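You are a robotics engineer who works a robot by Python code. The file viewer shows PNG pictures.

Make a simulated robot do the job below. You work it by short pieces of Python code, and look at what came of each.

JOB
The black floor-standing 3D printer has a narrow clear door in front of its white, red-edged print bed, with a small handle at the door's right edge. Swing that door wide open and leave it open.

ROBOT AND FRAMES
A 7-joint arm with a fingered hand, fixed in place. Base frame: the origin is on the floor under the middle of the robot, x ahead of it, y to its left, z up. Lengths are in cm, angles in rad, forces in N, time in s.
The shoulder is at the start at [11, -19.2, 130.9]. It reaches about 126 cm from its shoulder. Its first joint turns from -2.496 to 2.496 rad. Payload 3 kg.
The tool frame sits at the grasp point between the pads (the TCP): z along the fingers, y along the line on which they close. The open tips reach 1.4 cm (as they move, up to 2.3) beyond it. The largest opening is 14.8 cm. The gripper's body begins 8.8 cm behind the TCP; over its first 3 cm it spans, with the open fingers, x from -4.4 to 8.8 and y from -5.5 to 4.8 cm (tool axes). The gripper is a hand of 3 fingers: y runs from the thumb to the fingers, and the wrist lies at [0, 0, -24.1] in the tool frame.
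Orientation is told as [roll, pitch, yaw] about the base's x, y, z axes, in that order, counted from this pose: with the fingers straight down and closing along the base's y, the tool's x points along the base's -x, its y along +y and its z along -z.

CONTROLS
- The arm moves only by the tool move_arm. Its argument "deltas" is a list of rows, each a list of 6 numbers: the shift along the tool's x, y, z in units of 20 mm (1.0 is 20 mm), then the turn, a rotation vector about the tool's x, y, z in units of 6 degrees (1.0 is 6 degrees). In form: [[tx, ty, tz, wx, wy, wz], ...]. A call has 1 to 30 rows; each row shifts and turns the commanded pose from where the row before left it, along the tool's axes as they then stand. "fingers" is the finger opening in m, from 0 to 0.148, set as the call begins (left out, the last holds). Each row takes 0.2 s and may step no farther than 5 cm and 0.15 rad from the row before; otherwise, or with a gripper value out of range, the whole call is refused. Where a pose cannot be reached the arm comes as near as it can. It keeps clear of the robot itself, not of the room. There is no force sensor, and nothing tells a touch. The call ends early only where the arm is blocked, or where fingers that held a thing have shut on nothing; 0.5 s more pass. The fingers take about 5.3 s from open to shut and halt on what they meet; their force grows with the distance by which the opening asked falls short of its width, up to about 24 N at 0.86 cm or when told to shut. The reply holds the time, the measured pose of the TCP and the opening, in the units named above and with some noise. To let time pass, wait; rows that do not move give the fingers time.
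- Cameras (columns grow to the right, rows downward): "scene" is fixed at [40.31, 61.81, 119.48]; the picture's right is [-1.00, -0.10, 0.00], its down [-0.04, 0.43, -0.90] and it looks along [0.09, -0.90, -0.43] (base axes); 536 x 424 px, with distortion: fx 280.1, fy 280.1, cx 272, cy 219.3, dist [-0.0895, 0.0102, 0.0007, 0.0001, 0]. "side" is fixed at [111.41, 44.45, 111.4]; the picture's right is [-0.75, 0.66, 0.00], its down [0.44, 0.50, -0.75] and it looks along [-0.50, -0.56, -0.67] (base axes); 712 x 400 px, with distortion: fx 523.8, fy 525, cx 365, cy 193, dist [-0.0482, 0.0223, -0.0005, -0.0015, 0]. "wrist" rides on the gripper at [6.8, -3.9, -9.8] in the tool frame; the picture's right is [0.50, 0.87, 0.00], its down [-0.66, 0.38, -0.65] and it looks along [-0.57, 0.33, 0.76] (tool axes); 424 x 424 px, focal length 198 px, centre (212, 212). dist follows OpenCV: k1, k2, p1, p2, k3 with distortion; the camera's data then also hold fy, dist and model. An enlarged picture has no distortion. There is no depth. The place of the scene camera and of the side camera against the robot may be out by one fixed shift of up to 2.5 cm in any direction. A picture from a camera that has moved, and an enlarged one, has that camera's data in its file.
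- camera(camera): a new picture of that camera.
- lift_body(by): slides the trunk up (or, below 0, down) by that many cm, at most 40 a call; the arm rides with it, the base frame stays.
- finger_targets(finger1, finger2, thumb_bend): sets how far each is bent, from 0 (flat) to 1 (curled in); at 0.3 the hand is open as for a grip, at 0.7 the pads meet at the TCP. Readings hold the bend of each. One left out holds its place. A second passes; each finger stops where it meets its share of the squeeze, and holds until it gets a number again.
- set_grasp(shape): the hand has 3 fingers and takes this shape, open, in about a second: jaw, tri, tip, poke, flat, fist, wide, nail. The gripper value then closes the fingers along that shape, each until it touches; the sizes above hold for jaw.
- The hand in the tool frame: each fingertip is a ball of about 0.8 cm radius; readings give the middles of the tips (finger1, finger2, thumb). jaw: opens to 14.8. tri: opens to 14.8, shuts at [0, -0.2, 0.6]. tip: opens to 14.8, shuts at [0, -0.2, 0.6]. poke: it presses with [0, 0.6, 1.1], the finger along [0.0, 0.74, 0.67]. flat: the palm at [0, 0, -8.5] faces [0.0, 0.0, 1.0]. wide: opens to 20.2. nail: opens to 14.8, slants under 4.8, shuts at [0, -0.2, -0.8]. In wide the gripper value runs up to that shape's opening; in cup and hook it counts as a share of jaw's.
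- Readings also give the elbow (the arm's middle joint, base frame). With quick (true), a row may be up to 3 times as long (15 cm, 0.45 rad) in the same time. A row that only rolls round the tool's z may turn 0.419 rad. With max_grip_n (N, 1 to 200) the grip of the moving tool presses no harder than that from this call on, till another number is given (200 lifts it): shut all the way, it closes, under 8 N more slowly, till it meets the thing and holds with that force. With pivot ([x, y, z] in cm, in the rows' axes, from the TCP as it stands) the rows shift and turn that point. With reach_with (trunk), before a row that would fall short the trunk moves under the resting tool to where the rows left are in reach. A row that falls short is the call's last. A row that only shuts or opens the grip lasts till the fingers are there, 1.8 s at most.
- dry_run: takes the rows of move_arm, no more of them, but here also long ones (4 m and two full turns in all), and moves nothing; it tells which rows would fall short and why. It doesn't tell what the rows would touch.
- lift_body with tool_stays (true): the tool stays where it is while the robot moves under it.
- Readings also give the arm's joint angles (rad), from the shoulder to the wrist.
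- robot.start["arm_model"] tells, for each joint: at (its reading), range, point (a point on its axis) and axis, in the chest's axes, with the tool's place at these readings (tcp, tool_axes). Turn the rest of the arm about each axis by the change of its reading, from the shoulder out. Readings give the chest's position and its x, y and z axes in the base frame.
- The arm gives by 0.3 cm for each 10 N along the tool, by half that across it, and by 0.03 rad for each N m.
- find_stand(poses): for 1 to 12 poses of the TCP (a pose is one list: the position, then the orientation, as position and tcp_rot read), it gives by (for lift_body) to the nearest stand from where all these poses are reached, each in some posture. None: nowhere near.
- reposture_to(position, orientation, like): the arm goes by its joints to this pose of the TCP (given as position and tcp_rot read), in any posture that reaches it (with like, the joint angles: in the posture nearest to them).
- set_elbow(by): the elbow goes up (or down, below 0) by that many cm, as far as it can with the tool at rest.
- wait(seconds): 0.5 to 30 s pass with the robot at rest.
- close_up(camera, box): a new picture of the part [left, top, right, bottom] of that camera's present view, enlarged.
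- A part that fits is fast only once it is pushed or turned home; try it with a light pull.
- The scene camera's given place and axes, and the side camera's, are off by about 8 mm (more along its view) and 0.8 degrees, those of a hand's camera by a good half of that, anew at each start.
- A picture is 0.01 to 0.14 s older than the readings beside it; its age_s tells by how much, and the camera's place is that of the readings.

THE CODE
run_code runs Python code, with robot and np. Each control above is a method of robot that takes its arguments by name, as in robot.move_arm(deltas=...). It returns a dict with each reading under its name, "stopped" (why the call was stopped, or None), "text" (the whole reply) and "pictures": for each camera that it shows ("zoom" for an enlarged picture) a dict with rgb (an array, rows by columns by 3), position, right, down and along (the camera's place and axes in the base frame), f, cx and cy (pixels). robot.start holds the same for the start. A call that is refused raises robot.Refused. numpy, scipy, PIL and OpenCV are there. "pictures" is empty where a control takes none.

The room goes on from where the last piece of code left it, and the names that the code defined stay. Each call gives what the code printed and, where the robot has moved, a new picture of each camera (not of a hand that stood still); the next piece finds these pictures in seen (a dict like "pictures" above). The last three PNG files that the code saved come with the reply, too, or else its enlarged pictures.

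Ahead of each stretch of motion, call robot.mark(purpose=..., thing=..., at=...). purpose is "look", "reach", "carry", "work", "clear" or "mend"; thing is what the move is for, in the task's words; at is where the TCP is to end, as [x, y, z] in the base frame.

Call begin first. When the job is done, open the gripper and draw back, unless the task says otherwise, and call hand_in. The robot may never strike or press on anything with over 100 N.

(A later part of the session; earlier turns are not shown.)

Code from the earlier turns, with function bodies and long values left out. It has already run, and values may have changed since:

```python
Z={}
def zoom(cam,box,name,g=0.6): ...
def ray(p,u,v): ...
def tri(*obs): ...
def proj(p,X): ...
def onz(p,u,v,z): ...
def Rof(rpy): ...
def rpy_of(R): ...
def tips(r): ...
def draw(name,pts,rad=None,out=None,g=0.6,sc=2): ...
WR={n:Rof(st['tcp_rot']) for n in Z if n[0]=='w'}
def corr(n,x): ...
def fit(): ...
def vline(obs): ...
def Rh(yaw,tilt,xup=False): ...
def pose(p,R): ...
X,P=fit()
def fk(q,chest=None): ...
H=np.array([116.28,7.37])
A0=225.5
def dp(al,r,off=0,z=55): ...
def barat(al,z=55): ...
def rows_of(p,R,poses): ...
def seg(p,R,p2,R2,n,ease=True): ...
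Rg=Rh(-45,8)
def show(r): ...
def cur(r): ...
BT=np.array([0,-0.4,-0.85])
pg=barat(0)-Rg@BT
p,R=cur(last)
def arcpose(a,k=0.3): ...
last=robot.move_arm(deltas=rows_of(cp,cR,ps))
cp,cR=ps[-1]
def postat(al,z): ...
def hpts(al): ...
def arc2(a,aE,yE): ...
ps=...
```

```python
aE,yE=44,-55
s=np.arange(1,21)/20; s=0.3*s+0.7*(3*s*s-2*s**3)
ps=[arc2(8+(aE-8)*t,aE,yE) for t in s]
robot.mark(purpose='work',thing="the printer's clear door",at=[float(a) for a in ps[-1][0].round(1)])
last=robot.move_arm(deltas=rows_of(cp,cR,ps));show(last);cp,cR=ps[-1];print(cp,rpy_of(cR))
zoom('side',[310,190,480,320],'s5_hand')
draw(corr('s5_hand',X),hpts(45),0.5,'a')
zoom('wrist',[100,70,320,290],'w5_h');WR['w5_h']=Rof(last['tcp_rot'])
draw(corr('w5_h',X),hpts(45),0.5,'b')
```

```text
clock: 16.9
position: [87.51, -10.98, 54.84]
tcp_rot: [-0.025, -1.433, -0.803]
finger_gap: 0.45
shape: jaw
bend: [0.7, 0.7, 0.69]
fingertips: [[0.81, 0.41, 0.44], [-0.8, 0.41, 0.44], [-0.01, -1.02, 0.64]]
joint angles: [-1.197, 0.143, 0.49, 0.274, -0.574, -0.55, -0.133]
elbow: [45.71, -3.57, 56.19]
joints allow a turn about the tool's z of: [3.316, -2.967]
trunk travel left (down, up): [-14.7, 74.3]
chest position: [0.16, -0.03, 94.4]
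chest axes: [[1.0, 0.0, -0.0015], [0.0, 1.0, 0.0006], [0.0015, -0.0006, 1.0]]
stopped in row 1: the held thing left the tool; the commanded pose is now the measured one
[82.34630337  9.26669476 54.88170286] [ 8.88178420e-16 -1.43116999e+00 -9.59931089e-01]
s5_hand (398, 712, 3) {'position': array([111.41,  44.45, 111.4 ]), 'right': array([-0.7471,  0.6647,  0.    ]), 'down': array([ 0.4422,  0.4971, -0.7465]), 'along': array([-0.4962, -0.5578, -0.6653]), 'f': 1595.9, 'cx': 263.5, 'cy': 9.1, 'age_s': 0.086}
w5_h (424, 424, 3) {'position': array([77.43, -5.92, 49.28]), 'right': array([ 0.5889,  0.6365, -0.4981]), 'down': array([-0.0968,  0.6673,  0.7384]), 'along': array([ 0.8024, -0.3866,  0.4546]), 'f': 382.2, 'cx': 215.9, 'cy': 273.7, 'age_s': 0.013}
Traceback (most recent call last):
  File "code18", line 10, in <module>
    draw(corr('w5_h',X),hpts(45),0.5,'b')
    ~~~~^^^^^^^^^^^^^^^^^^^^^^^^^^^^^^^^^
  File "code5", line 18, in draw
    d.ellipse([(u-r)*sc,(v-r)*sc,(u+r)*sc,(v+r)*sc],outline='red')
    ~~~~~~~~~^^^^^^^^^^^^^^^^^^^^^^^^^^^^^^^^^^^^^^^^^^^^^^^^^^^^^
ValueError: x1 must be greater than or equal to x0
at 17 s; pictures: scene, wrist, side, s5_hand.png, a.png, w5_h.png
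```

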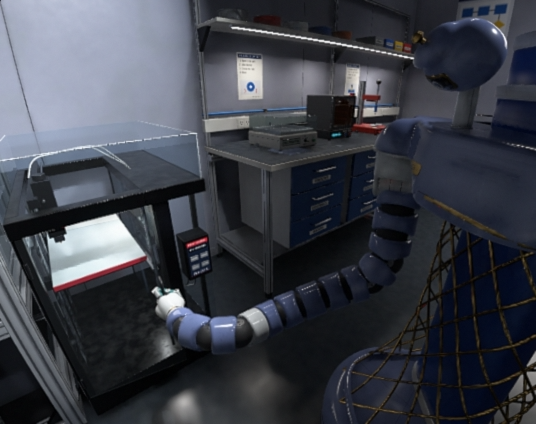

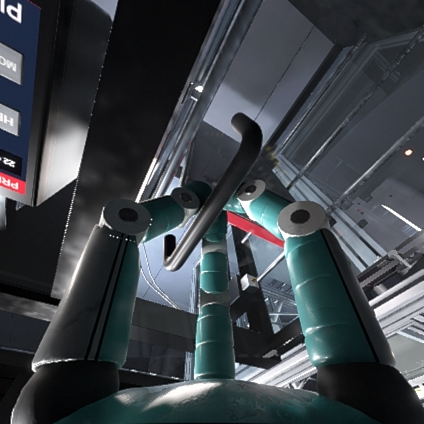

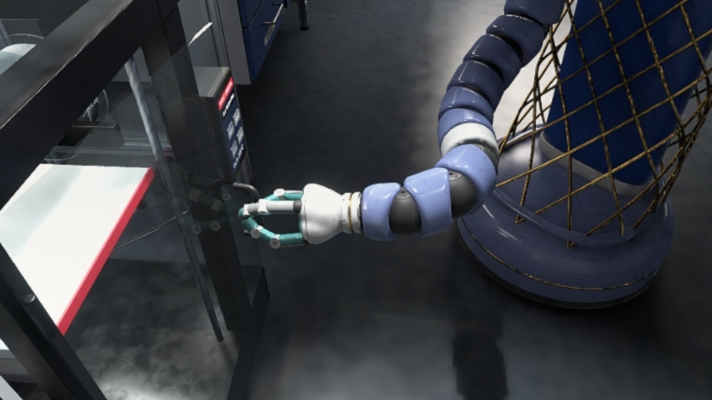

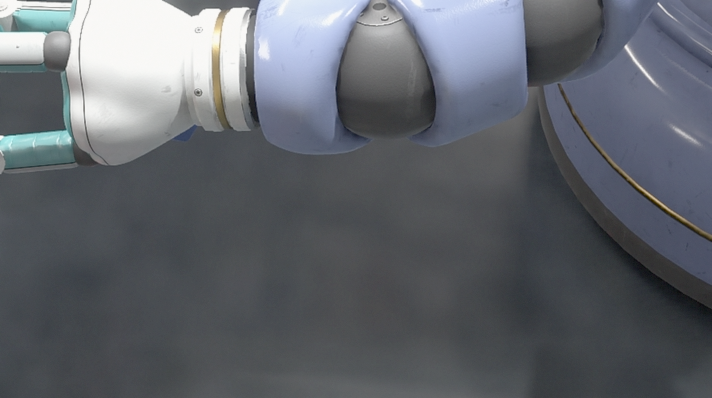

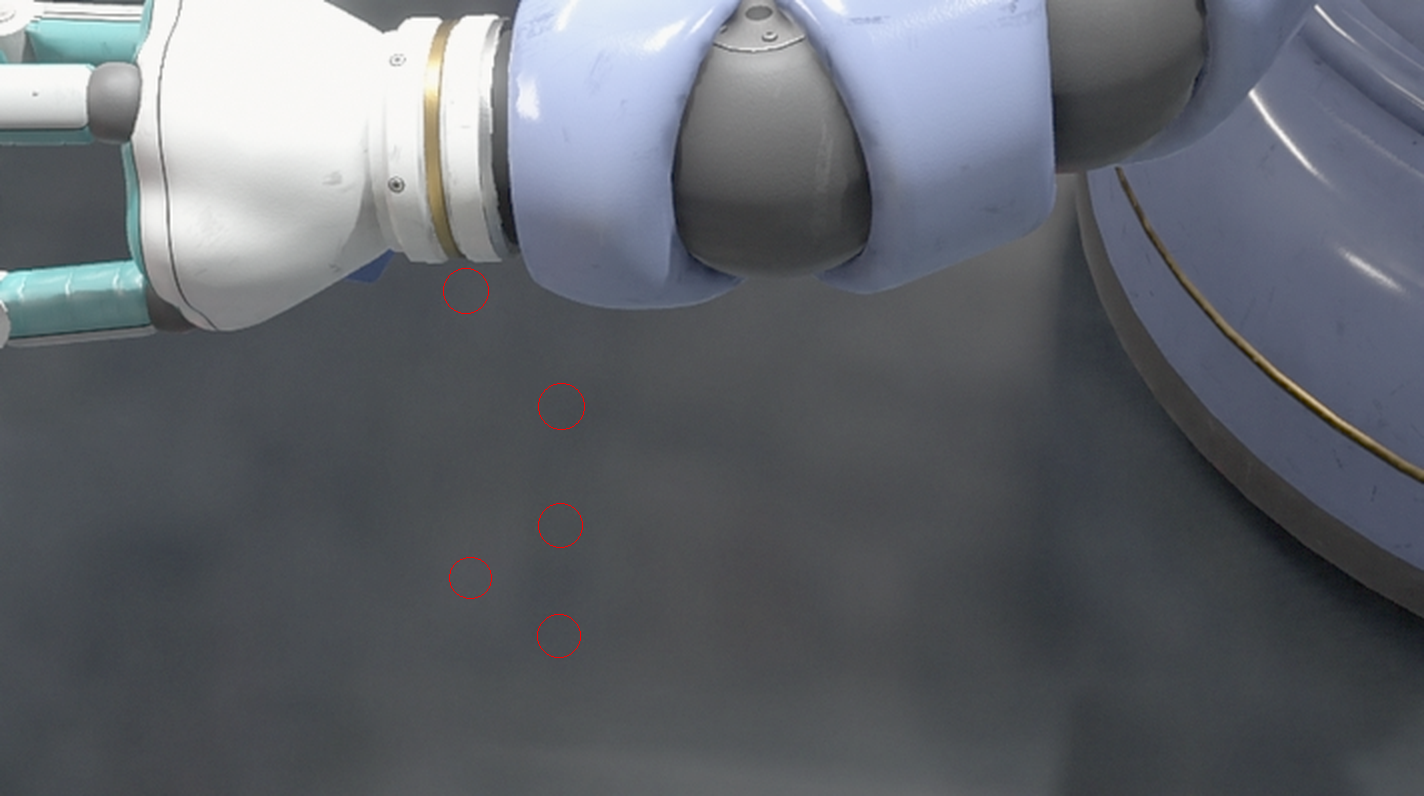

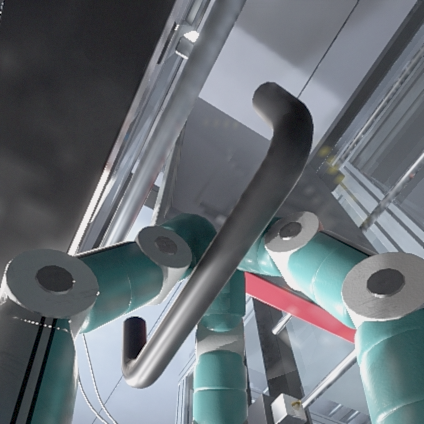

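```python
cp,cR=cur(last)
ps=[arc2(8.9+(aE-8.9)*t,aE,yE) for t in s]
last=robot.move_arm(deltas=rows_of(cp,cR,ps));show(last)
cp,cR=ps[-1] if last['stopped'] is None else cur(last);print(cp,rpy_of(cR))
zoom('side',[310,190,480,320],'s5_hand')
zoom('wrist',[100,70,320,290],'w5_h');WR['w5_h']=Rof(last['tcp_rot'])
draw(corr('s5_hand',X),hpts(45),0.5,'a')
```

```text
clock: 21.9
position: [82.14, 9.13, 54.9]
tcp_rot: [-0.04, -1.428, -0.917]
finger_gap: 0.49
shape: jaw
bend: [0.69, 0.69, 0.69]
fingertips: [[0.89, 0.48, 0.64], [-0.91, 0.44, 0.48], [-0.01, -1.02, 0.64]]
joint angles: [-1.271, 0.368, 0.274, 0.056, -1.173, -0.553, 0.183]
elbow: [42.69, 20.81, 64.39]
joints allow a turn about the tool's z of: [2.967, -3.665]
trunk travel left (down, up): [-14.7, 74.3]
chest position: [0.15, 0.04, 94.39]
chest axes: [[1.0, 0.0, -0.0015], [0.0, 1.0, -0.0003], [0.0015, 0.0003, 1.0]]
[82.34630337  9.26669476 54.88170286] [ 8.88178420e-16 -1.43116999e+00 -9.59931089e-01]
s5_hand (398, 712, 3) {'position': array([111.41,  44.45, 111.4 ]), 'right': array([-0.7471,  0.6647,  0.    ]), 'down': array([ 0.4422,  0.4971, -0.7465]), 'along': array([-0.4962, -0.5578, -0.6653]), 'f': 1595.9, 'cx': 263.5, 'cy': 9.1, 'age_s': 0.098}
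w5_h (424, 424, 3) {'position': array([72.68, 15.52, 49.49]), 'right': array([ 0.6652,  0.5547, -0.4997]), 'down': array([-0.0068,  0.6738,  0.7388]), 'along': array([ 0.7466, -0.4881,  0.4521]), 'f': 382.2, 'cx': 215.9, 'cy': 273.7, 'age_s': 0.024}
at 22 s; pictures: scene, wrist, side, s5_hand.png, w5_h.png, a.png
```

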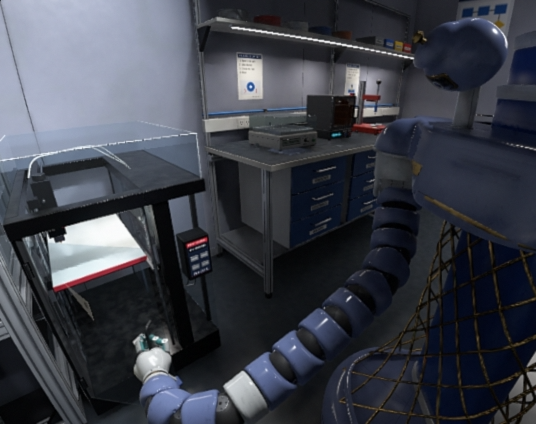

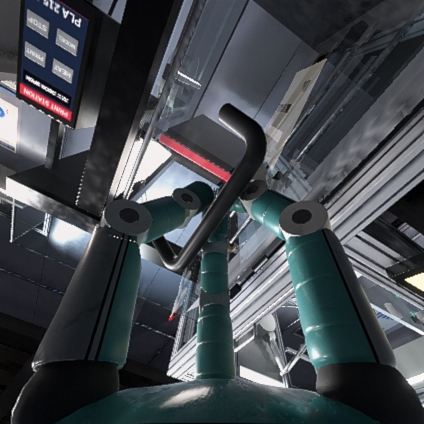

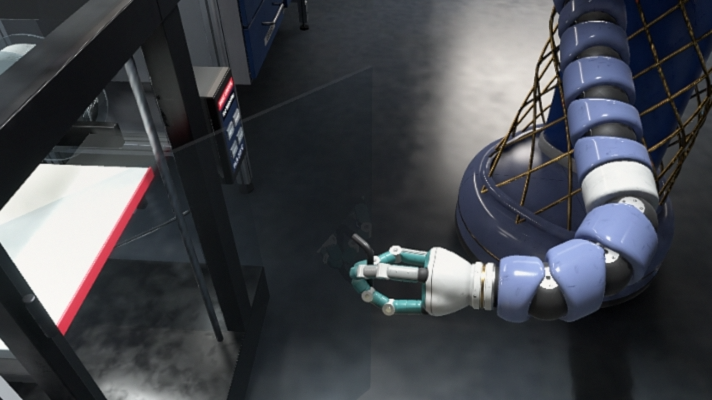

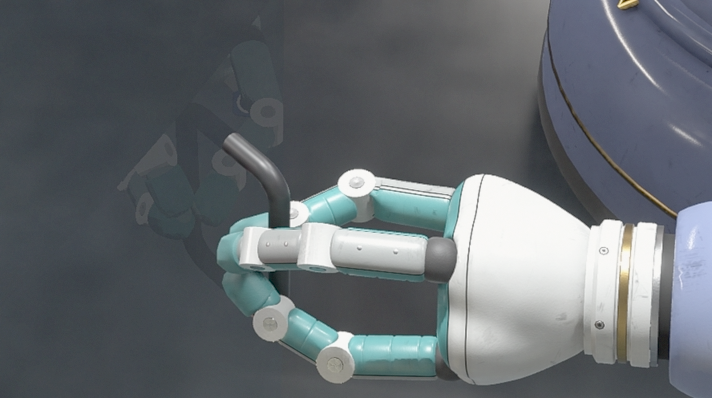

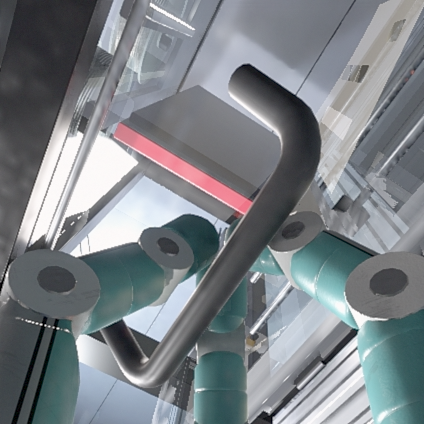

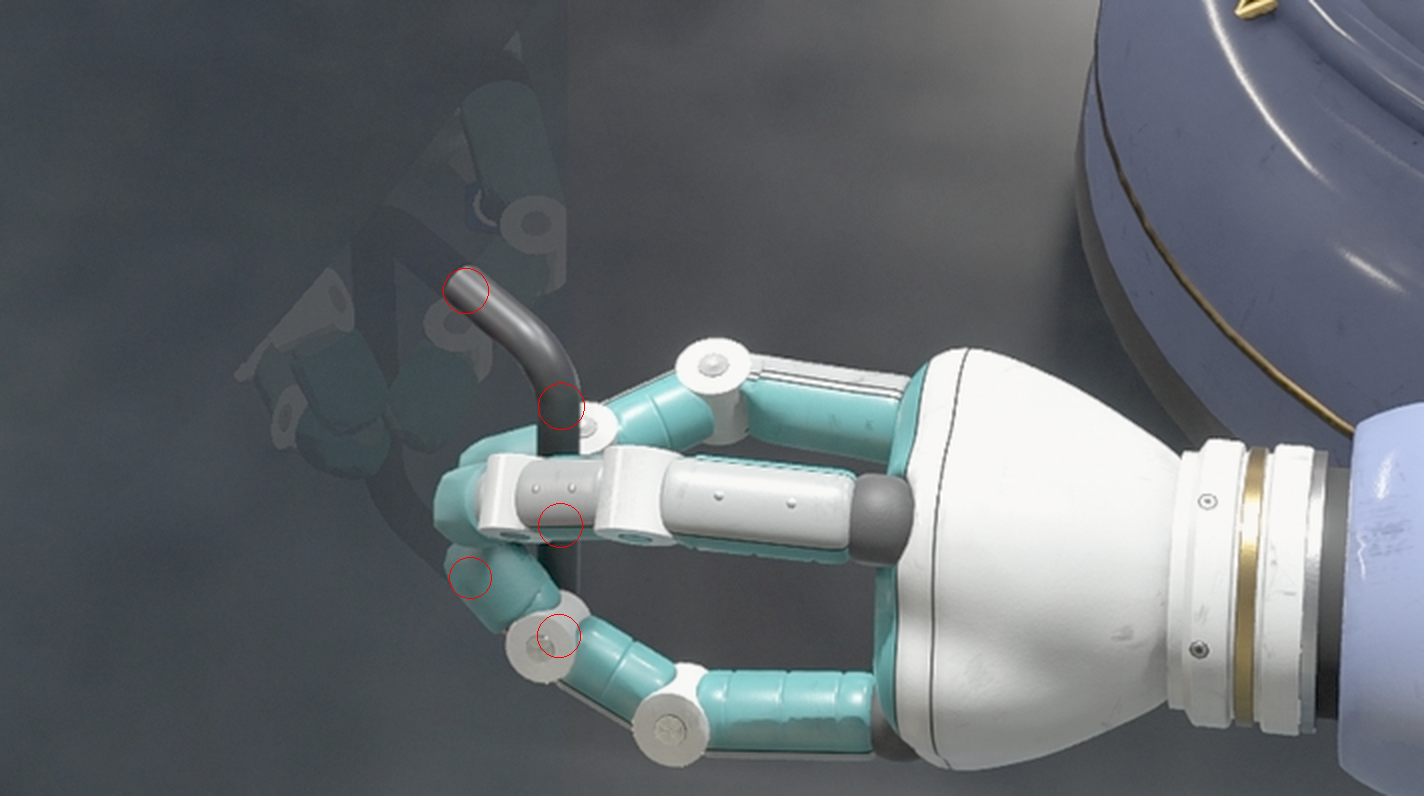

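```python
def ondoor(c,u,v,al,off=0):
    o,d=ray(c,u,v);a=np.radians(A0-al);uu=np.array([np.cos(a),np.sin(a),0]);n=np.array([uu[1],-uu[0],0]);h=np.r_[H,0]
    t=(off+(h-o)@n)/(d@n);Xp=o+t*d;return round((Xp-h)@uu,2),round(Xp[2],2)
print(ondoor(corr('s0',X),372,66,45),ondoor(corr('s5_hand',X),283,100,45),ondoor(corr('s0',X),370,390,45))
# hand spheres (tool frame)
def handpts(op):
    r=(op+1.6)/2;o=[]
    for ang in (30,150,270):
        e=np.array([np.cos(np.radians(ang)),np.sin(np.radians(ang))])
        ch=[(r,0.6,1.0),(r+1.4,-0.7,1.4),(3.9+0.45*(r-0.8),-3.6,1.5),(3.8,-9,1.3)]
        for (r1,z1,a1),(r2,z2,a2) in zip(ch,ch[1:]):
            for t in (0,.5,1): o.append([*(e*(r1+(r2-r1)*t)),z1+(z2-z1)*t,a1+(a2-a1)*t])
    o+=[[0,0,-11,4.9],[6.8,-3.9,-10.5,2.2],[0,0,-16,3.5],[0,0,-20,4.5],[0,0,-24,5]]
    return np.array(o)
def clear(p,R,al,op):
    S=handpts(op);W=p+S[:,:3]@R.T
    a=np.radians(A0-al);uu=np.array([np.cos(a),np.sin(a)]);n=np.array([uu[1],-uu[0]])
    ru=(W[:,:2]-H)@uu;rn=(W[:,:2]-H)@n
    dd=np.hypot(np.maximum(0,ru-38),np.maximum(0,np.abs(rn+0.25)-0.25))-S[:,3]
    Hp=np.array([barat(al,z) for z in np.linspace(50,60,21)]+[barat(al,z)*t+postat(al,z)*(1-t) for z in (50,60) for t in (0,.3,.6)])
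    dh=np.linalg.norm(W[:,None]-Hp[None],axis=2).min(1)-0.5-S[:,3]
    return round(dd.min(),2),int(dd.argmin()),round(dh.min(),2)
from scipy.interpolate import PchipInterpolator, CubicSpline
pE,RE=cp,cR
print(clear(pE,RE,45,0.5),clear(pE,RE,45,4))
def mk(way,ns):
    t=np.r_[0,np.cumsum(ns)];f=PchipInterpolator(t,np.array([np.r_[p,y] for p,y in way]))
    return [(f(i)[:3],Rh(f(i)[3],8)) for i in range(1,t[-1]+1)]
way=[(pE,-55),(pE-4.2*RE[:,2]+0.3*RE[:,1],-51),(dp(45,42,4.3,56.5),-32),(dp(45,42.3,-1,58),-6),(dp(45,39,-5.8,59.5),18),(dp(45,32,-5,61),35)]
ps=mk(way,[4,3,4,4,4])
for p,R in ps: print(p.round(1),clear(p,R,45,4.0),clear(p,R,43.5,4.0),clear(p,R,47,4.0))
rows=rows_of(cp,cR,ps);print(np.abs(np.array(rows)).max(0));print(robot.dry_run(deltas=rows)['text'])
zoom('wrist',[140,0,340,200],'w5_e')
zoom('scene',[40,230,200,424],'c5',0.5)
```

```text
(np.float64(37.54), np.float64(84.45)) (np.float64(37.75), np.float64(60.88)) (np.float64(38.02), np.float64(14.65))
(np.float64(-0.02), 20, np.float64(-0.61)) (np.float64(-1.01), 20, np.float64(0.22))
[82.2 10.8 55. ] (np.float64(0.48), 20, np.float64(0.64)) (np.float64(1.47), 20, np.float64(-0.01)) (np.float64(-0.84), 20, np.float64(0.04))
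[81.7 11.9 55.1] (np.float64(1.58), 20, np.float64(0.37)) (np.float64(2.57), 20, np.float64(0.25)) (np.float64(0.27), 20, np.float64(0.12))
[81.  12.6 55.3] (np.float64(2.28), 19, np.float64(0.93)) (np.float64(3.28), 19, np.float64(1.07)) (np.float64(0.96), 19, np.float64(0.04))
[80.2 12.8 55.5] (np.float64(2.54), 19, np.float64(1.2)) (np.float64(3.51), 19, np.float64(1.84)) (np.float64(1.26), 18, np.float64(-0.01))
[78.3 12.6 55.7] (np.float64(2.6), 18, np.float64(1.53)) (np.float64(3.52), 18, np.float64(2.3)) (np.float64(1.49), 18, np.float64(0.71))
[75.7 12.  56.1] (np.float64(3.64), 18, np.float64(3.34)) (np.float64(4.25), 18, np.float64(3.76)) (np.float64(3.11), 18, np.float64(3.05))
[74.2 11.3 56.5] (np.float64(4.26), 18, np.float64(4.54)) (np.float64(4.66), 18, np.float64(4.79)) (np.float64(3.42), 9, np.float64(4.45))
[74.1 10.3 56.9] (np.float64(3.84), 18, np.float64(4.57)) (np.float64(4.06), 18, np.float64(4.69)) (np.float64(2.9), 9, np.float64(4.65))
[74.1  8.9 57.2] (np.float64(3.1), 9, np.float64(4.71)) (np.float64(3.6), 18, np.float64(4.65)) (np.float64(2.3), 9, np.float64(4.74))
[74.   7.4 57.6] (np.float64(2.43), 9, np.float64(4.83)) (np.float64(2.99), 9, np.float64(4.82)) (np.float64(2.08), 9, np.float64(4.8))
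[74.  6. 58.] (np.float64(2.23), 9, np.float64(4.95)) (np.float64(2.47), 9, np.float64(4.97)) (np.float64(2.27), 9, np.float64(5.03))
[74.3  4.5 58.4] (np.float64(2.12), 9, np.float64(4.91)) (np.float64(2.08), 9, np.float64(4.84)) (np.float64(2.6), 9, np.float64(5.24))
[75.1  3.  58.8] (np.float64(2.18), 9, np.float64(4.79)) (np.float64(1.68), 9, np.float64(4.5)) (np.float64(3.12), 10, np.float64(5.39))
[76.2  1.7 59.1] (np.float64(2.49), 10, np.float64(4.7)) (np.float64(1.72), 9, np.float64(4.21)) (np.float64(3.55), 11, np.float64(5.51))
[77.3  1.2 59.5] (np.float64(2.41), 11, np.float64(4.4)) (np.float64(1.59), 11, np.float64(3.81)) (np.float64(3.62), 11, np.float64(5.33))
[78.6  1.2 59.9] (np.float64(2.09), 11, np.float64(3.85)) (np.float64(1.13), 11, np.float64(3.18)) (np.float64(3.4), 11, np.float64(4.84))
[80.3  1.3 60.2] (np.float64(2.03), 11, np.float64(3.4)) (np.float64(1.05), 11, np.float64(2.69)) (np.float64(3.32), 11, np.float64(4.45))
[82.2  1.6 60.6] (np.float64(1.87), 11, np.float64(3.04)) (np.float64(0.95), 11, np.float64(2.23)) (np.float64(3.1), 11, np.float64(4.17))
[84.3  2.1 61. ] (np.float64(1.48), 11, np.float64(2.81)) (np.float64(0.6), 11, np.float64(2.07)) (np.float64(2.64), 11, np.float64(3.86))
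[3.29701298e-01 1.16354667e+00 9.98703535e-01 1.21768744e+00
 2.06474500e-16 1.71134810e-01]
every row is in reach
fingertips at the last pose, as now bent (base frame): [[84.4, 2.7, 60.0], [84.7, 2.8, 61.8], [85.4, 1.5, 60.9]]
w5_e (424, 424, 3) {'position': array([72.68, 15.52, 49.49]), 'right': array([ 0.6652,  0.5547, -0.4997]), 'down': array([-0.0068,  0.6738,  0.7388]), 'along': array([ 0.7466, -0.4881,  0.4521]), 'f': 420.4, 'cx': 152.6, 'cy': 449.4, 'age_s': 0.024}
c5 (421, 536, 3) {'position': array([ 40.31,  61.81, 119.48]), 'right': array([-0.9953, -0.0972,  0.    ]), 'down': array([-0.0417,  0.4271, -0.9033]), 'along': array([ 0.0878, -0.899 , -0.4291]), 'f': 536.7, 'cx': 588.0, 'cy': -20.7, 'age_s': 0.073}
at 22 s; pictures: scene, wrist, side, w5_e.png, c5.png
```

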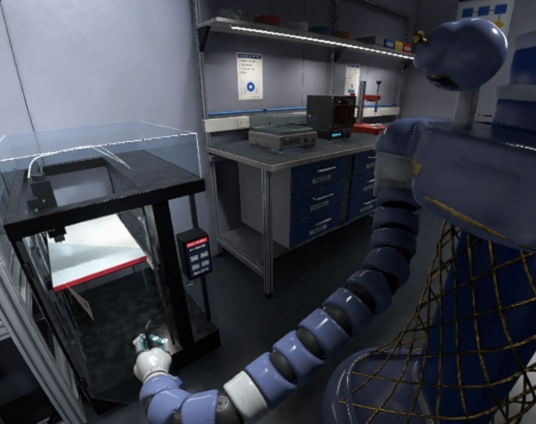

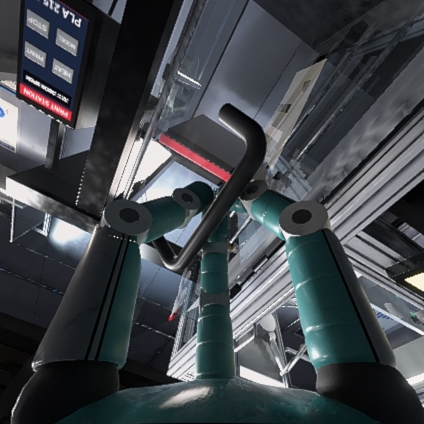

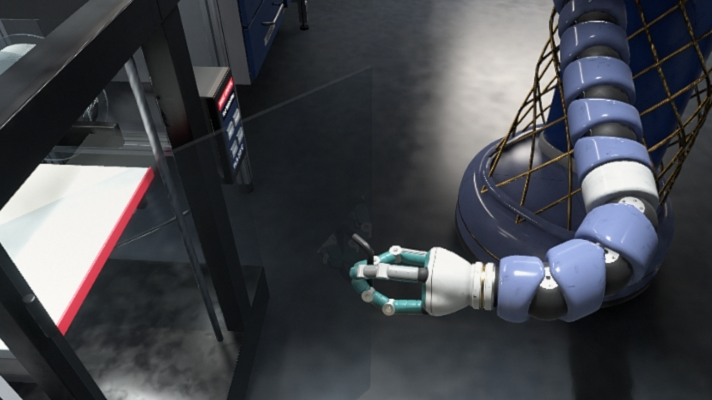

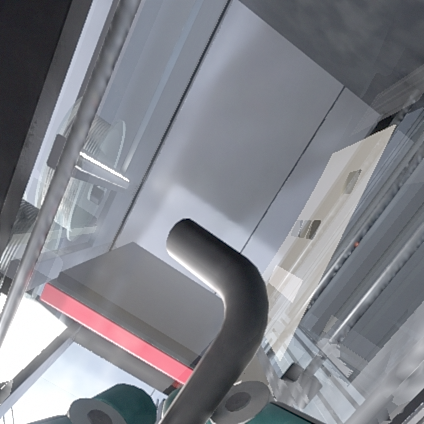

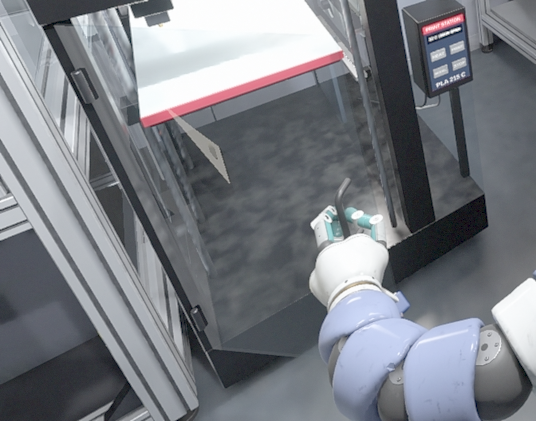

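```python
way=[(pE,-55),(pE-1.1*RE[:,2]+0.25*RE[:,1],-54.5),(pE-4.6*RE[:,2]+0.4*RE[:,1],-50),(dp(45,42.3,4.5,56.5),-32),(dp(45,42.8,-1,58),-6),(dp(45,39.3,-6,59.5),18),(dp(45,32,-5.2,61),35)]
ps=mk(way,[5,3,3,4,4,5])
print([float(min(clear(p,R,45,min(4,0.5+2.8*(0.2*(i+1)+0.2)))[::2])) for i,(p,R) in enumerate(ps)])
rows=rows_of(cp,cR,ps);d=robot.dry_run(deltas=rows)['text'];print(d,max(np.linalg.norm(np.array(rows)[:,3:],axis=1))*np.radians(6))
if d.startswith('every'):
    robot.mark(purpose='reach',thing="inner side of the printer's clear door",at=[float(a) for a in ps[-1][0].round(1)])
    last=robot.move_arm(deltas=rows,fingers=0.04);show(last)
    cp,cR=ps[-1] if last['stopped'] is None else cur(last)
    zoom('side',[270,150,440,320],'s6_hand')
    draw(corr('s6_hand',X),hpts(45),0.5,'a')
```

```text
[-0.35, -0.31, -0.26, -0.14, 0.04, 0.44, 1.01, 1.59, 1.96, 3.69, 4.61, 4.25, 3.48, 2.88, 2.73, 2.58, 2.56, 2.82, 2.73, 2.38, 2.26, 2.21, 2.03, 1.68]
every row is in reach
fingertips at the last pose, as now bent (base frame): [[84.4, 2.5, 60.0], [84.6, 2.6, 61.8], [85.4, 1.3, 60.9]] 0.12045205124156554
clock: 28.7
position: [84.16, 1.77, 60.94]
tcp_rot: [0.006, -1.43, 0.605]
finger_gap: 4.07
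shape: jaw
bend: [0.6, 0.6, 0.59]
fingertips: [[2.37, 1.44, 0.6], [-2.38, 1.43, 0.6], [-0.01, -2.8, 0.58]]
joint angles: [-0.473, 0.049, 0.632, 0.463, 0.949, -0.129, -1.215]
elbow: [41.88, -31.58, 60.69]
joints allow a turn about the tool's z of: [5.76, -1.745]
trunk travel left (down, up): [-14.7, 74.3]
chest position: [0.12, -0.17, 94.42]
chest axes: [[1.0, -0.0002, -0.0013], [0.0002, 1.0, 0.0014], [0.0013, -0.0014, 1.0]]
s6_hand (398, 712, 3) {'position': array([111.41,  44.45, 111.4 ]), 'right': array([-0.7471,  0.6647,  0.    ]), 'down': array([ 0.4422,  0.4971, -0.7465]), 'along': array([-0.4962, -0.5578, -0.6653]), 'f': 1223.8, 'cx': 379.2, 'cy': 100.3, 'age_s': 0.083}
at 29 s; pictures: scene, wrist, side, s6_hand.png, a.png
```

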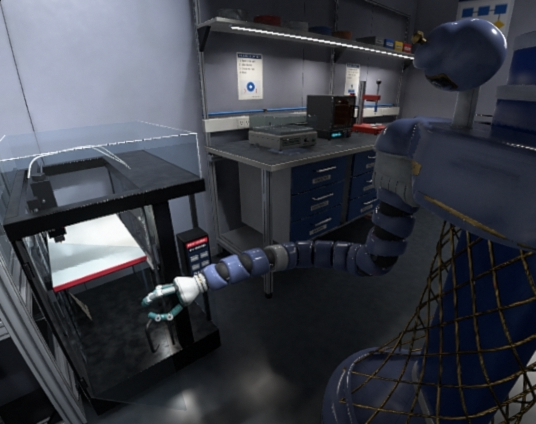

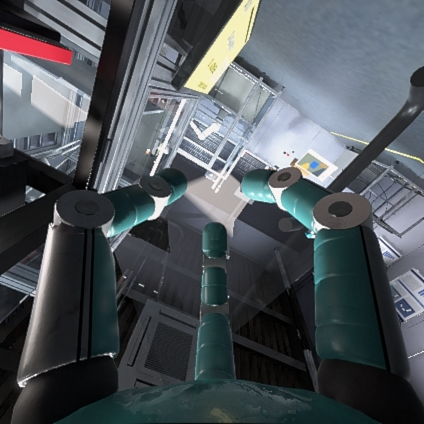

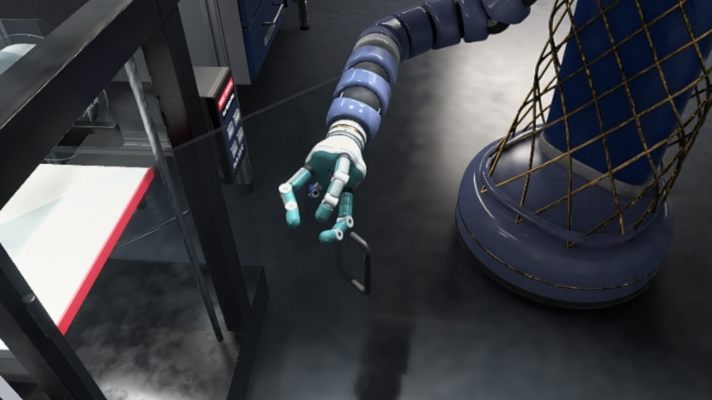

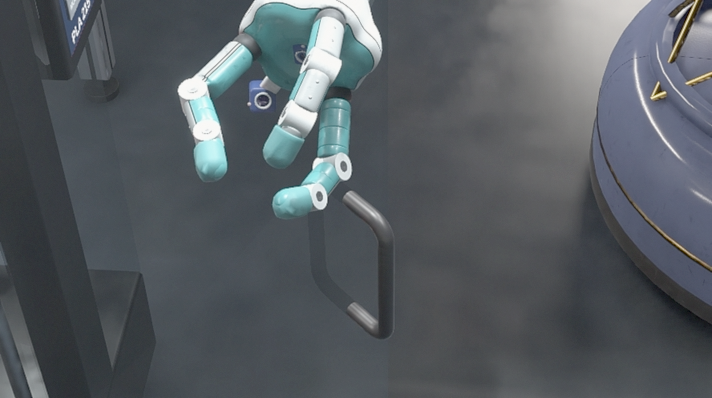

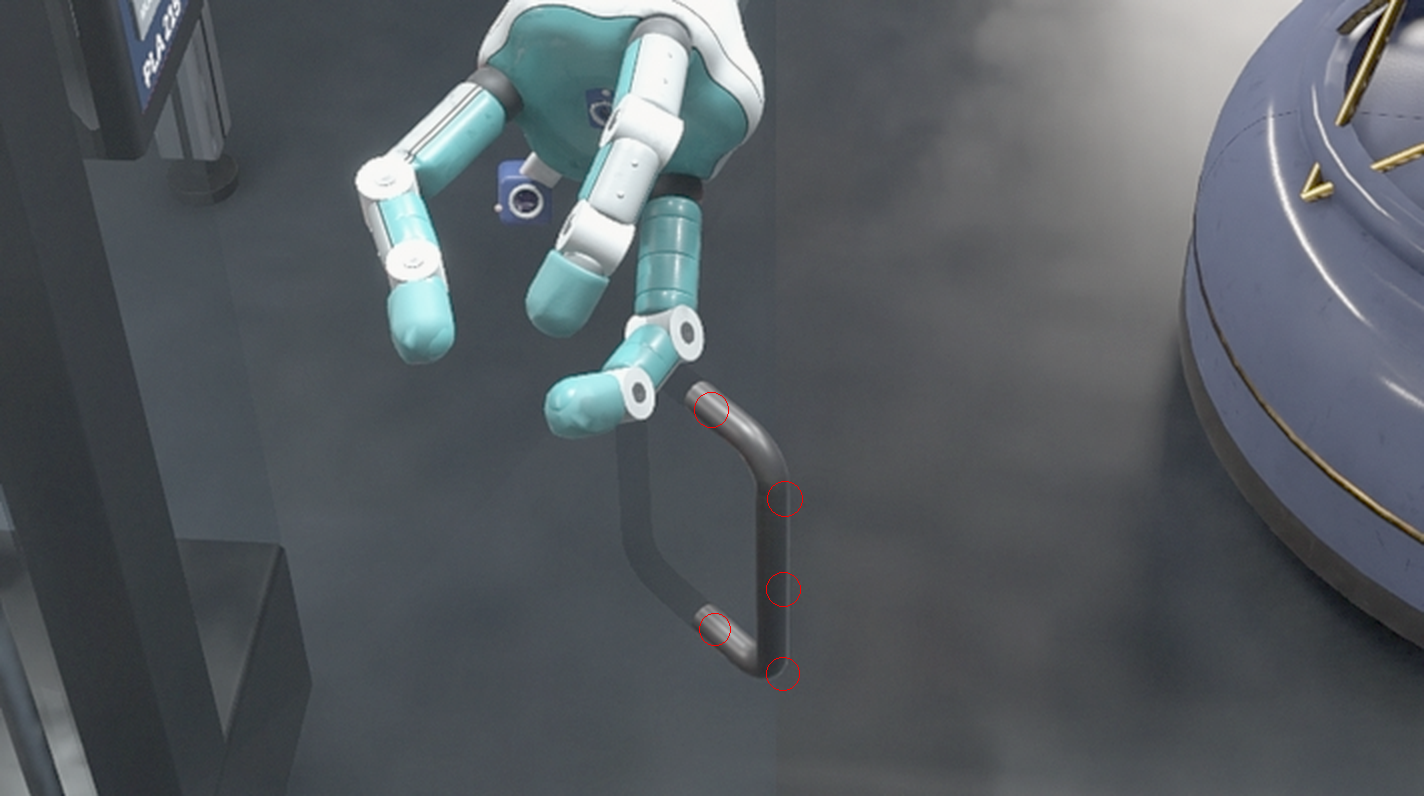

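```python
n=22;s=np.arange(1,n+1)/n; s=0.3*s+0.7*(3*s*s-2*s**3)
ps=[(dp(45+46.5*t,32,-5.2+2.8*t,61+t),Rh(35+5*t,8)) for t in s]
rows=rows_of(cp,cR,ps);d=robot.dry_run(deltas=rows)['text'];print(d)
if d.startswith('every'):
    robot.mark(purpose='work',thing="the printer's clear door",at=[float(a) for a in ps[-1][0].round(1)])
    last=robot.move_arm(deltas=rows);show(last)
    cp,cR=ps[-1] if last['stopped'] is None else cur(last);print(cp)
    zoom('side',[300,200,660,400],'s7')
```

```text
every row is in reach
fingertips at the last pose, as now bent (base frame): [[91.7, 29.8, 59.6], [92.2, 30.3, 64.3], [94.6, 26.8, 61.9]]
clock: 33.7
position: [92.4, 28.57, 62.03]
tcp_rot: [0.024, -1.435, 0.671]
finger_gap: 4.02
shape: jaw
bend: [0.6, 0.59, 0.59]
fingertips: [[2.37, 1.44, 0.6], [-2.38, 1.43, 0.6], [-0.01, -2.8, 0.58]]
joint angles: [-0.852, 0.211, 0.349, 0.309, 0.735, -0.169, -1.707]
elbow: [50.52, -4.37, 58.48]
joints allow a turn about the tool's z of: [5.411, -1.222]
trunk travel left (down, up): [-14.7, 74.3]
chest position: [0.12, -0.06, 94.41]
chest axes: [[1.0, 0.0, -0.0017], [0.0, 1.0, 0.0005], [0.0017, -0.0005, 1.0]]
[92.32451662 28.72169352 62.        ]
s7 (398, 712, 3) {'position': array([111.41,  44.45, 111.4 ]), 'right': array([-0.7471,  0.6647,  0.    ]), 'down': array([ 0.4422,  0.4971, -0.7465]), 'along': array([-0.4962, -0.5578, -0.6653]), 'f': 1016.4, 'cx': 126.7, 'cy': -12.8, 'age_s': 0.095}
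at 34 s; pictures: scene, wrist, side, s7.png
```

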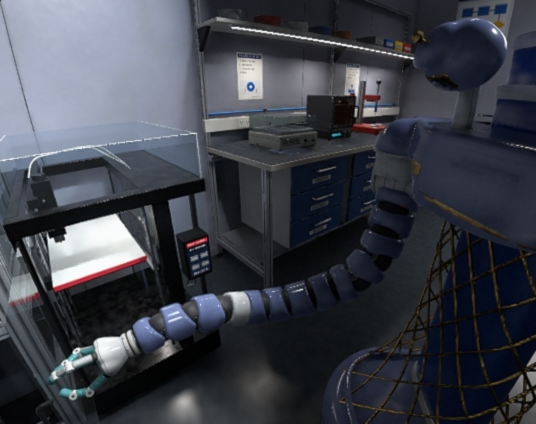

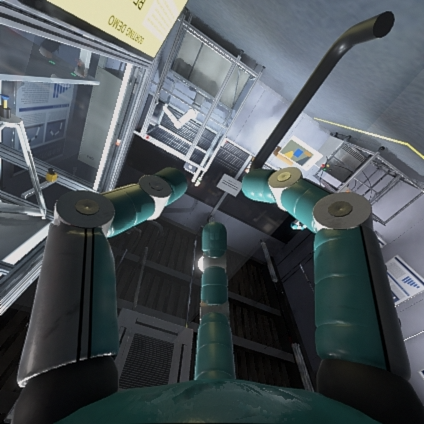

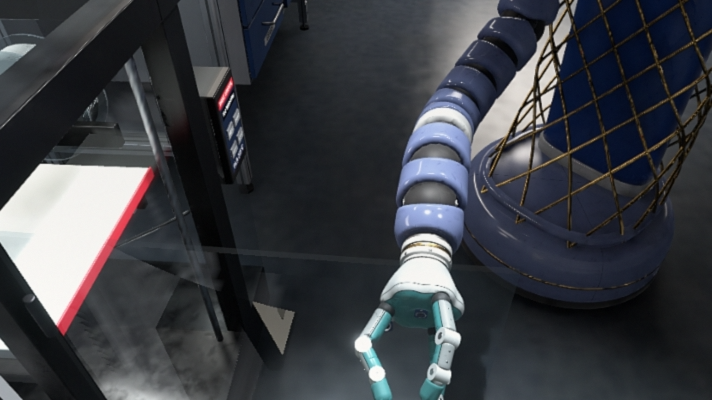

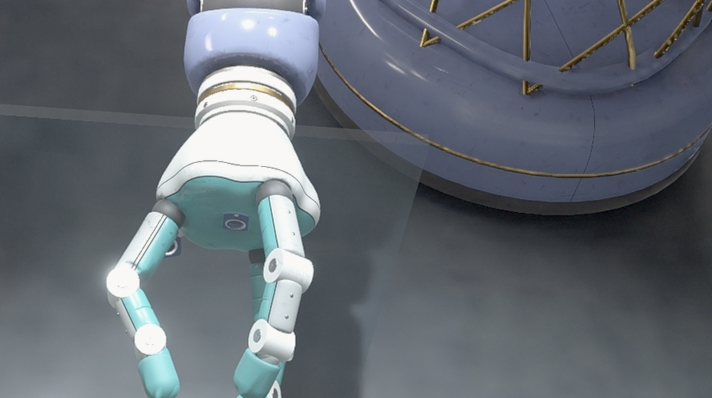

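```python
def ang(Xp): 
    d=np.array(Xp[:2])-H;return round(A0-np.degrees(np.arctan2(d[1],d[0]))%360,1),round(np.linalg.norm(d),1)
for uv in [(428,146),(428,135),(0,115),(0,104)]:
    q=onz(corr('s7',X),*uv,84.4);print(q,ang(q))
Z['w7']=seen['wrist'];WR['w7']=Rof(last['tcp_rot'])
for a in (88,90,91,92,94): print(a,proj(corr('w7',X),postat(a,50)).round())
zoom('scene',[0,200,230,424],'c7',0.55)
```

```text
[90.48 34.64 84.4 ] (np.float64(92.1), np.float64(37.5))
[90.08 34.35 84.4 ] (np.float64(91.3), np.float64(37.6))
[100.54  23.94  84.4 ] (np.float64(92.0), np.float64(22.9))
[100.24  23.53  84.4 ] (np.float64(90.7), np.float64(22.8))
88 [411.  14.]
90 [389.  23.]
91 [380.  27.]
92 [371.  30.]
94 [356.  35.]
c7 (421, 536, 3) {'position': array([ 40.31,  61.81, 119.48]), 'right': array([-0.9953, -0.0972,  0.    ]), 'down': array([-0.0417,  0.4271, -0.9033]), 'along': array([ 0.0878, -0.899 , -0.4291]), 'f': 457.3, 'cx': 534.5, 'cy': 34.9, 'age_s': 0.07}
at 34 s; pictures: c7.png
```

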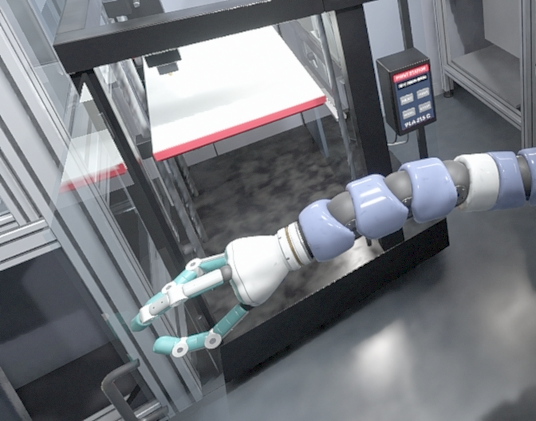

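```python
pe=cp-16*cR[:,2]
ps=seg(cp,cR,pe,cR,16)
rows=rows_of(cp,cR,ps);d=robot.dry_run(deltas=rows)['text'];print(d)
if d.startswith('every'):
    robot.mark(purpose='clear',thing="the printer's clear door",at=[float(a) for a in pe.round(1)])
    last=robot.move_arm(deltas=rows,fingers=0.148);show(last)
    zoom('side',[300,200,660,400],'s8');zoom('scene',[0,200,230,424],'c8',0.55);zoom('scene',[110,200,230,320],'c8p',0.5)
```

```text
every row is in reach
fingertips at the last pose, as now bent (base frame): [[79.5, 19.7, 61.8], [80.0, 20.1, 66.5], [82.5, 16.7, 64.2]]
clock: 38.1
position: [80.27, 18.45, 64.23]
tcp_rot: [0.03, -1.431, 0.667]
finger_gap: 14.8
shape: jaw
bend: [0.3, 0.3, 0.3]
fingertips: [[7.14, 4.09, 0.64], [-7.07, 4.08, 0.61], [0.02, -8.25, 0.57]]
joint angles: [-0.572, 0.098, 0.393, 0.504, 0.585, -0.253, -1.265]
elbow: [44.12, -17.96, 55.8]
joints allow a turn about the tool's z of: [5.76, -2.094]
trunk travel left (down, up): [-14.7, 74.3]
chest position: [0.09, -0.11, 94.41]
chest axes: [[1.0, 0.0, -0.0014], [0.0, 1.0, 0.0009], [0.0014, -0.0009, 1.0]]
s8 (398, 712, 3) {'position': array([111.41,  44.45, 111.4 ]), 'right': array([-0.7471,  0.6647,  0.    ]), 'down': array([ 0.4422,  0.4971, -0.7465]), 'along': array([-0.4962, -0.5578, -0.6653]), 'f': 1016.4, 'cx': 126.7, 'cy': -12.8, 'age_s': 0.115}
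c8 (421, 536, 3) {'position': array([ 40.31,  61.81, 119.48]), 'right': array([-0.9953, -0.0972,  0.    ]), 'down': array([-0.0417,  0.4271, -0.9033]), 'along': array([ 0.0878, -0.899 , -0.4291]), 'f': 457.3, 'cx': 534.5, 'cy': 34.9, 'age_s': 0.09}
c8p (421, 536, 3) {'position': array([ 40.31,  61.81, 119.48]), 'right': array([-0.9953, -0.0972,  0.    ]), 'down': array([-0.0417,  0.4271, -0.9033]), 'along': array([ 0.0878, -0.899 , -0.4291]), 'f': 943.4, 'cx': 623.7, 'cy': 67.2, 'age_s': 0.09}
at 38 s; pictures: scene, wrist, side, s8.png, c8.png, c8p.png
```

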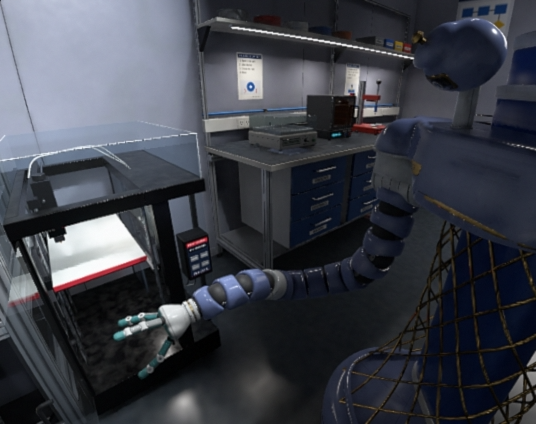

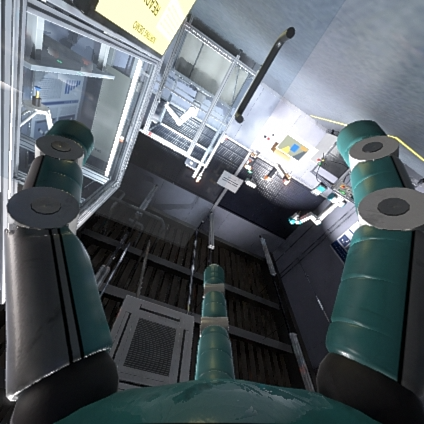

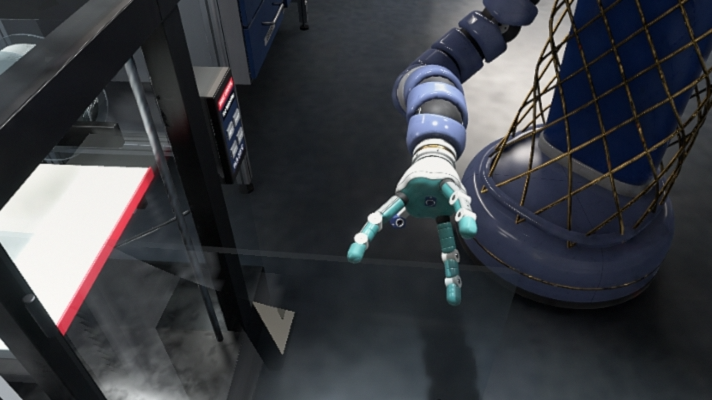

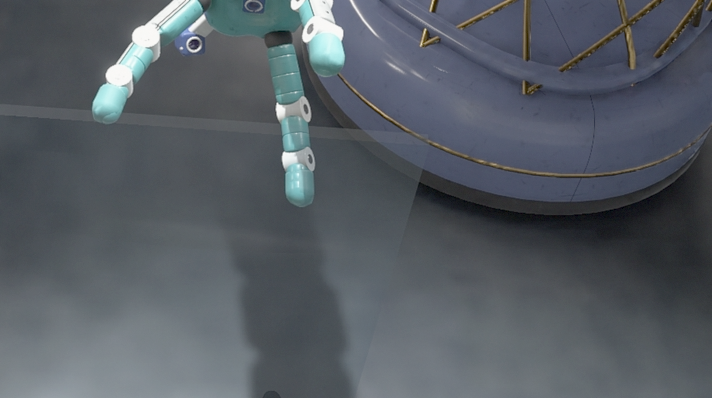

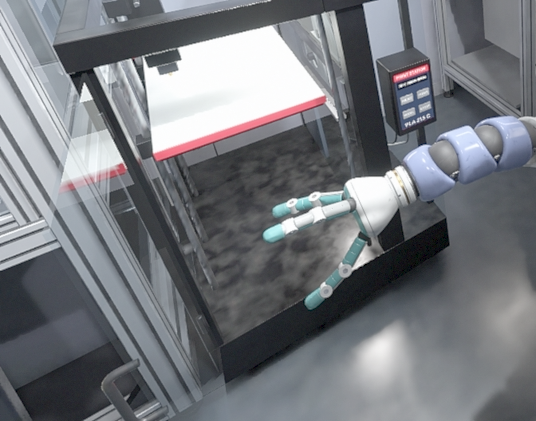

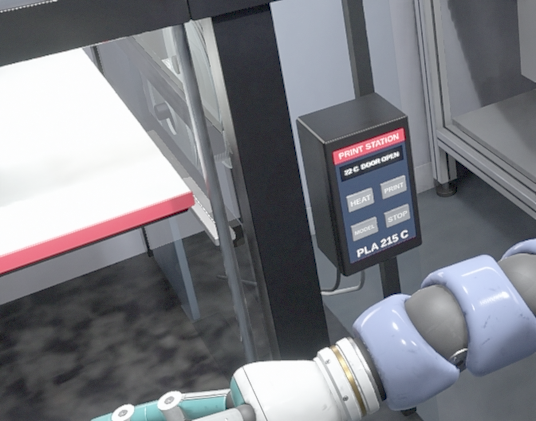

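Request:
hand_in()

```text
Handed in.
```

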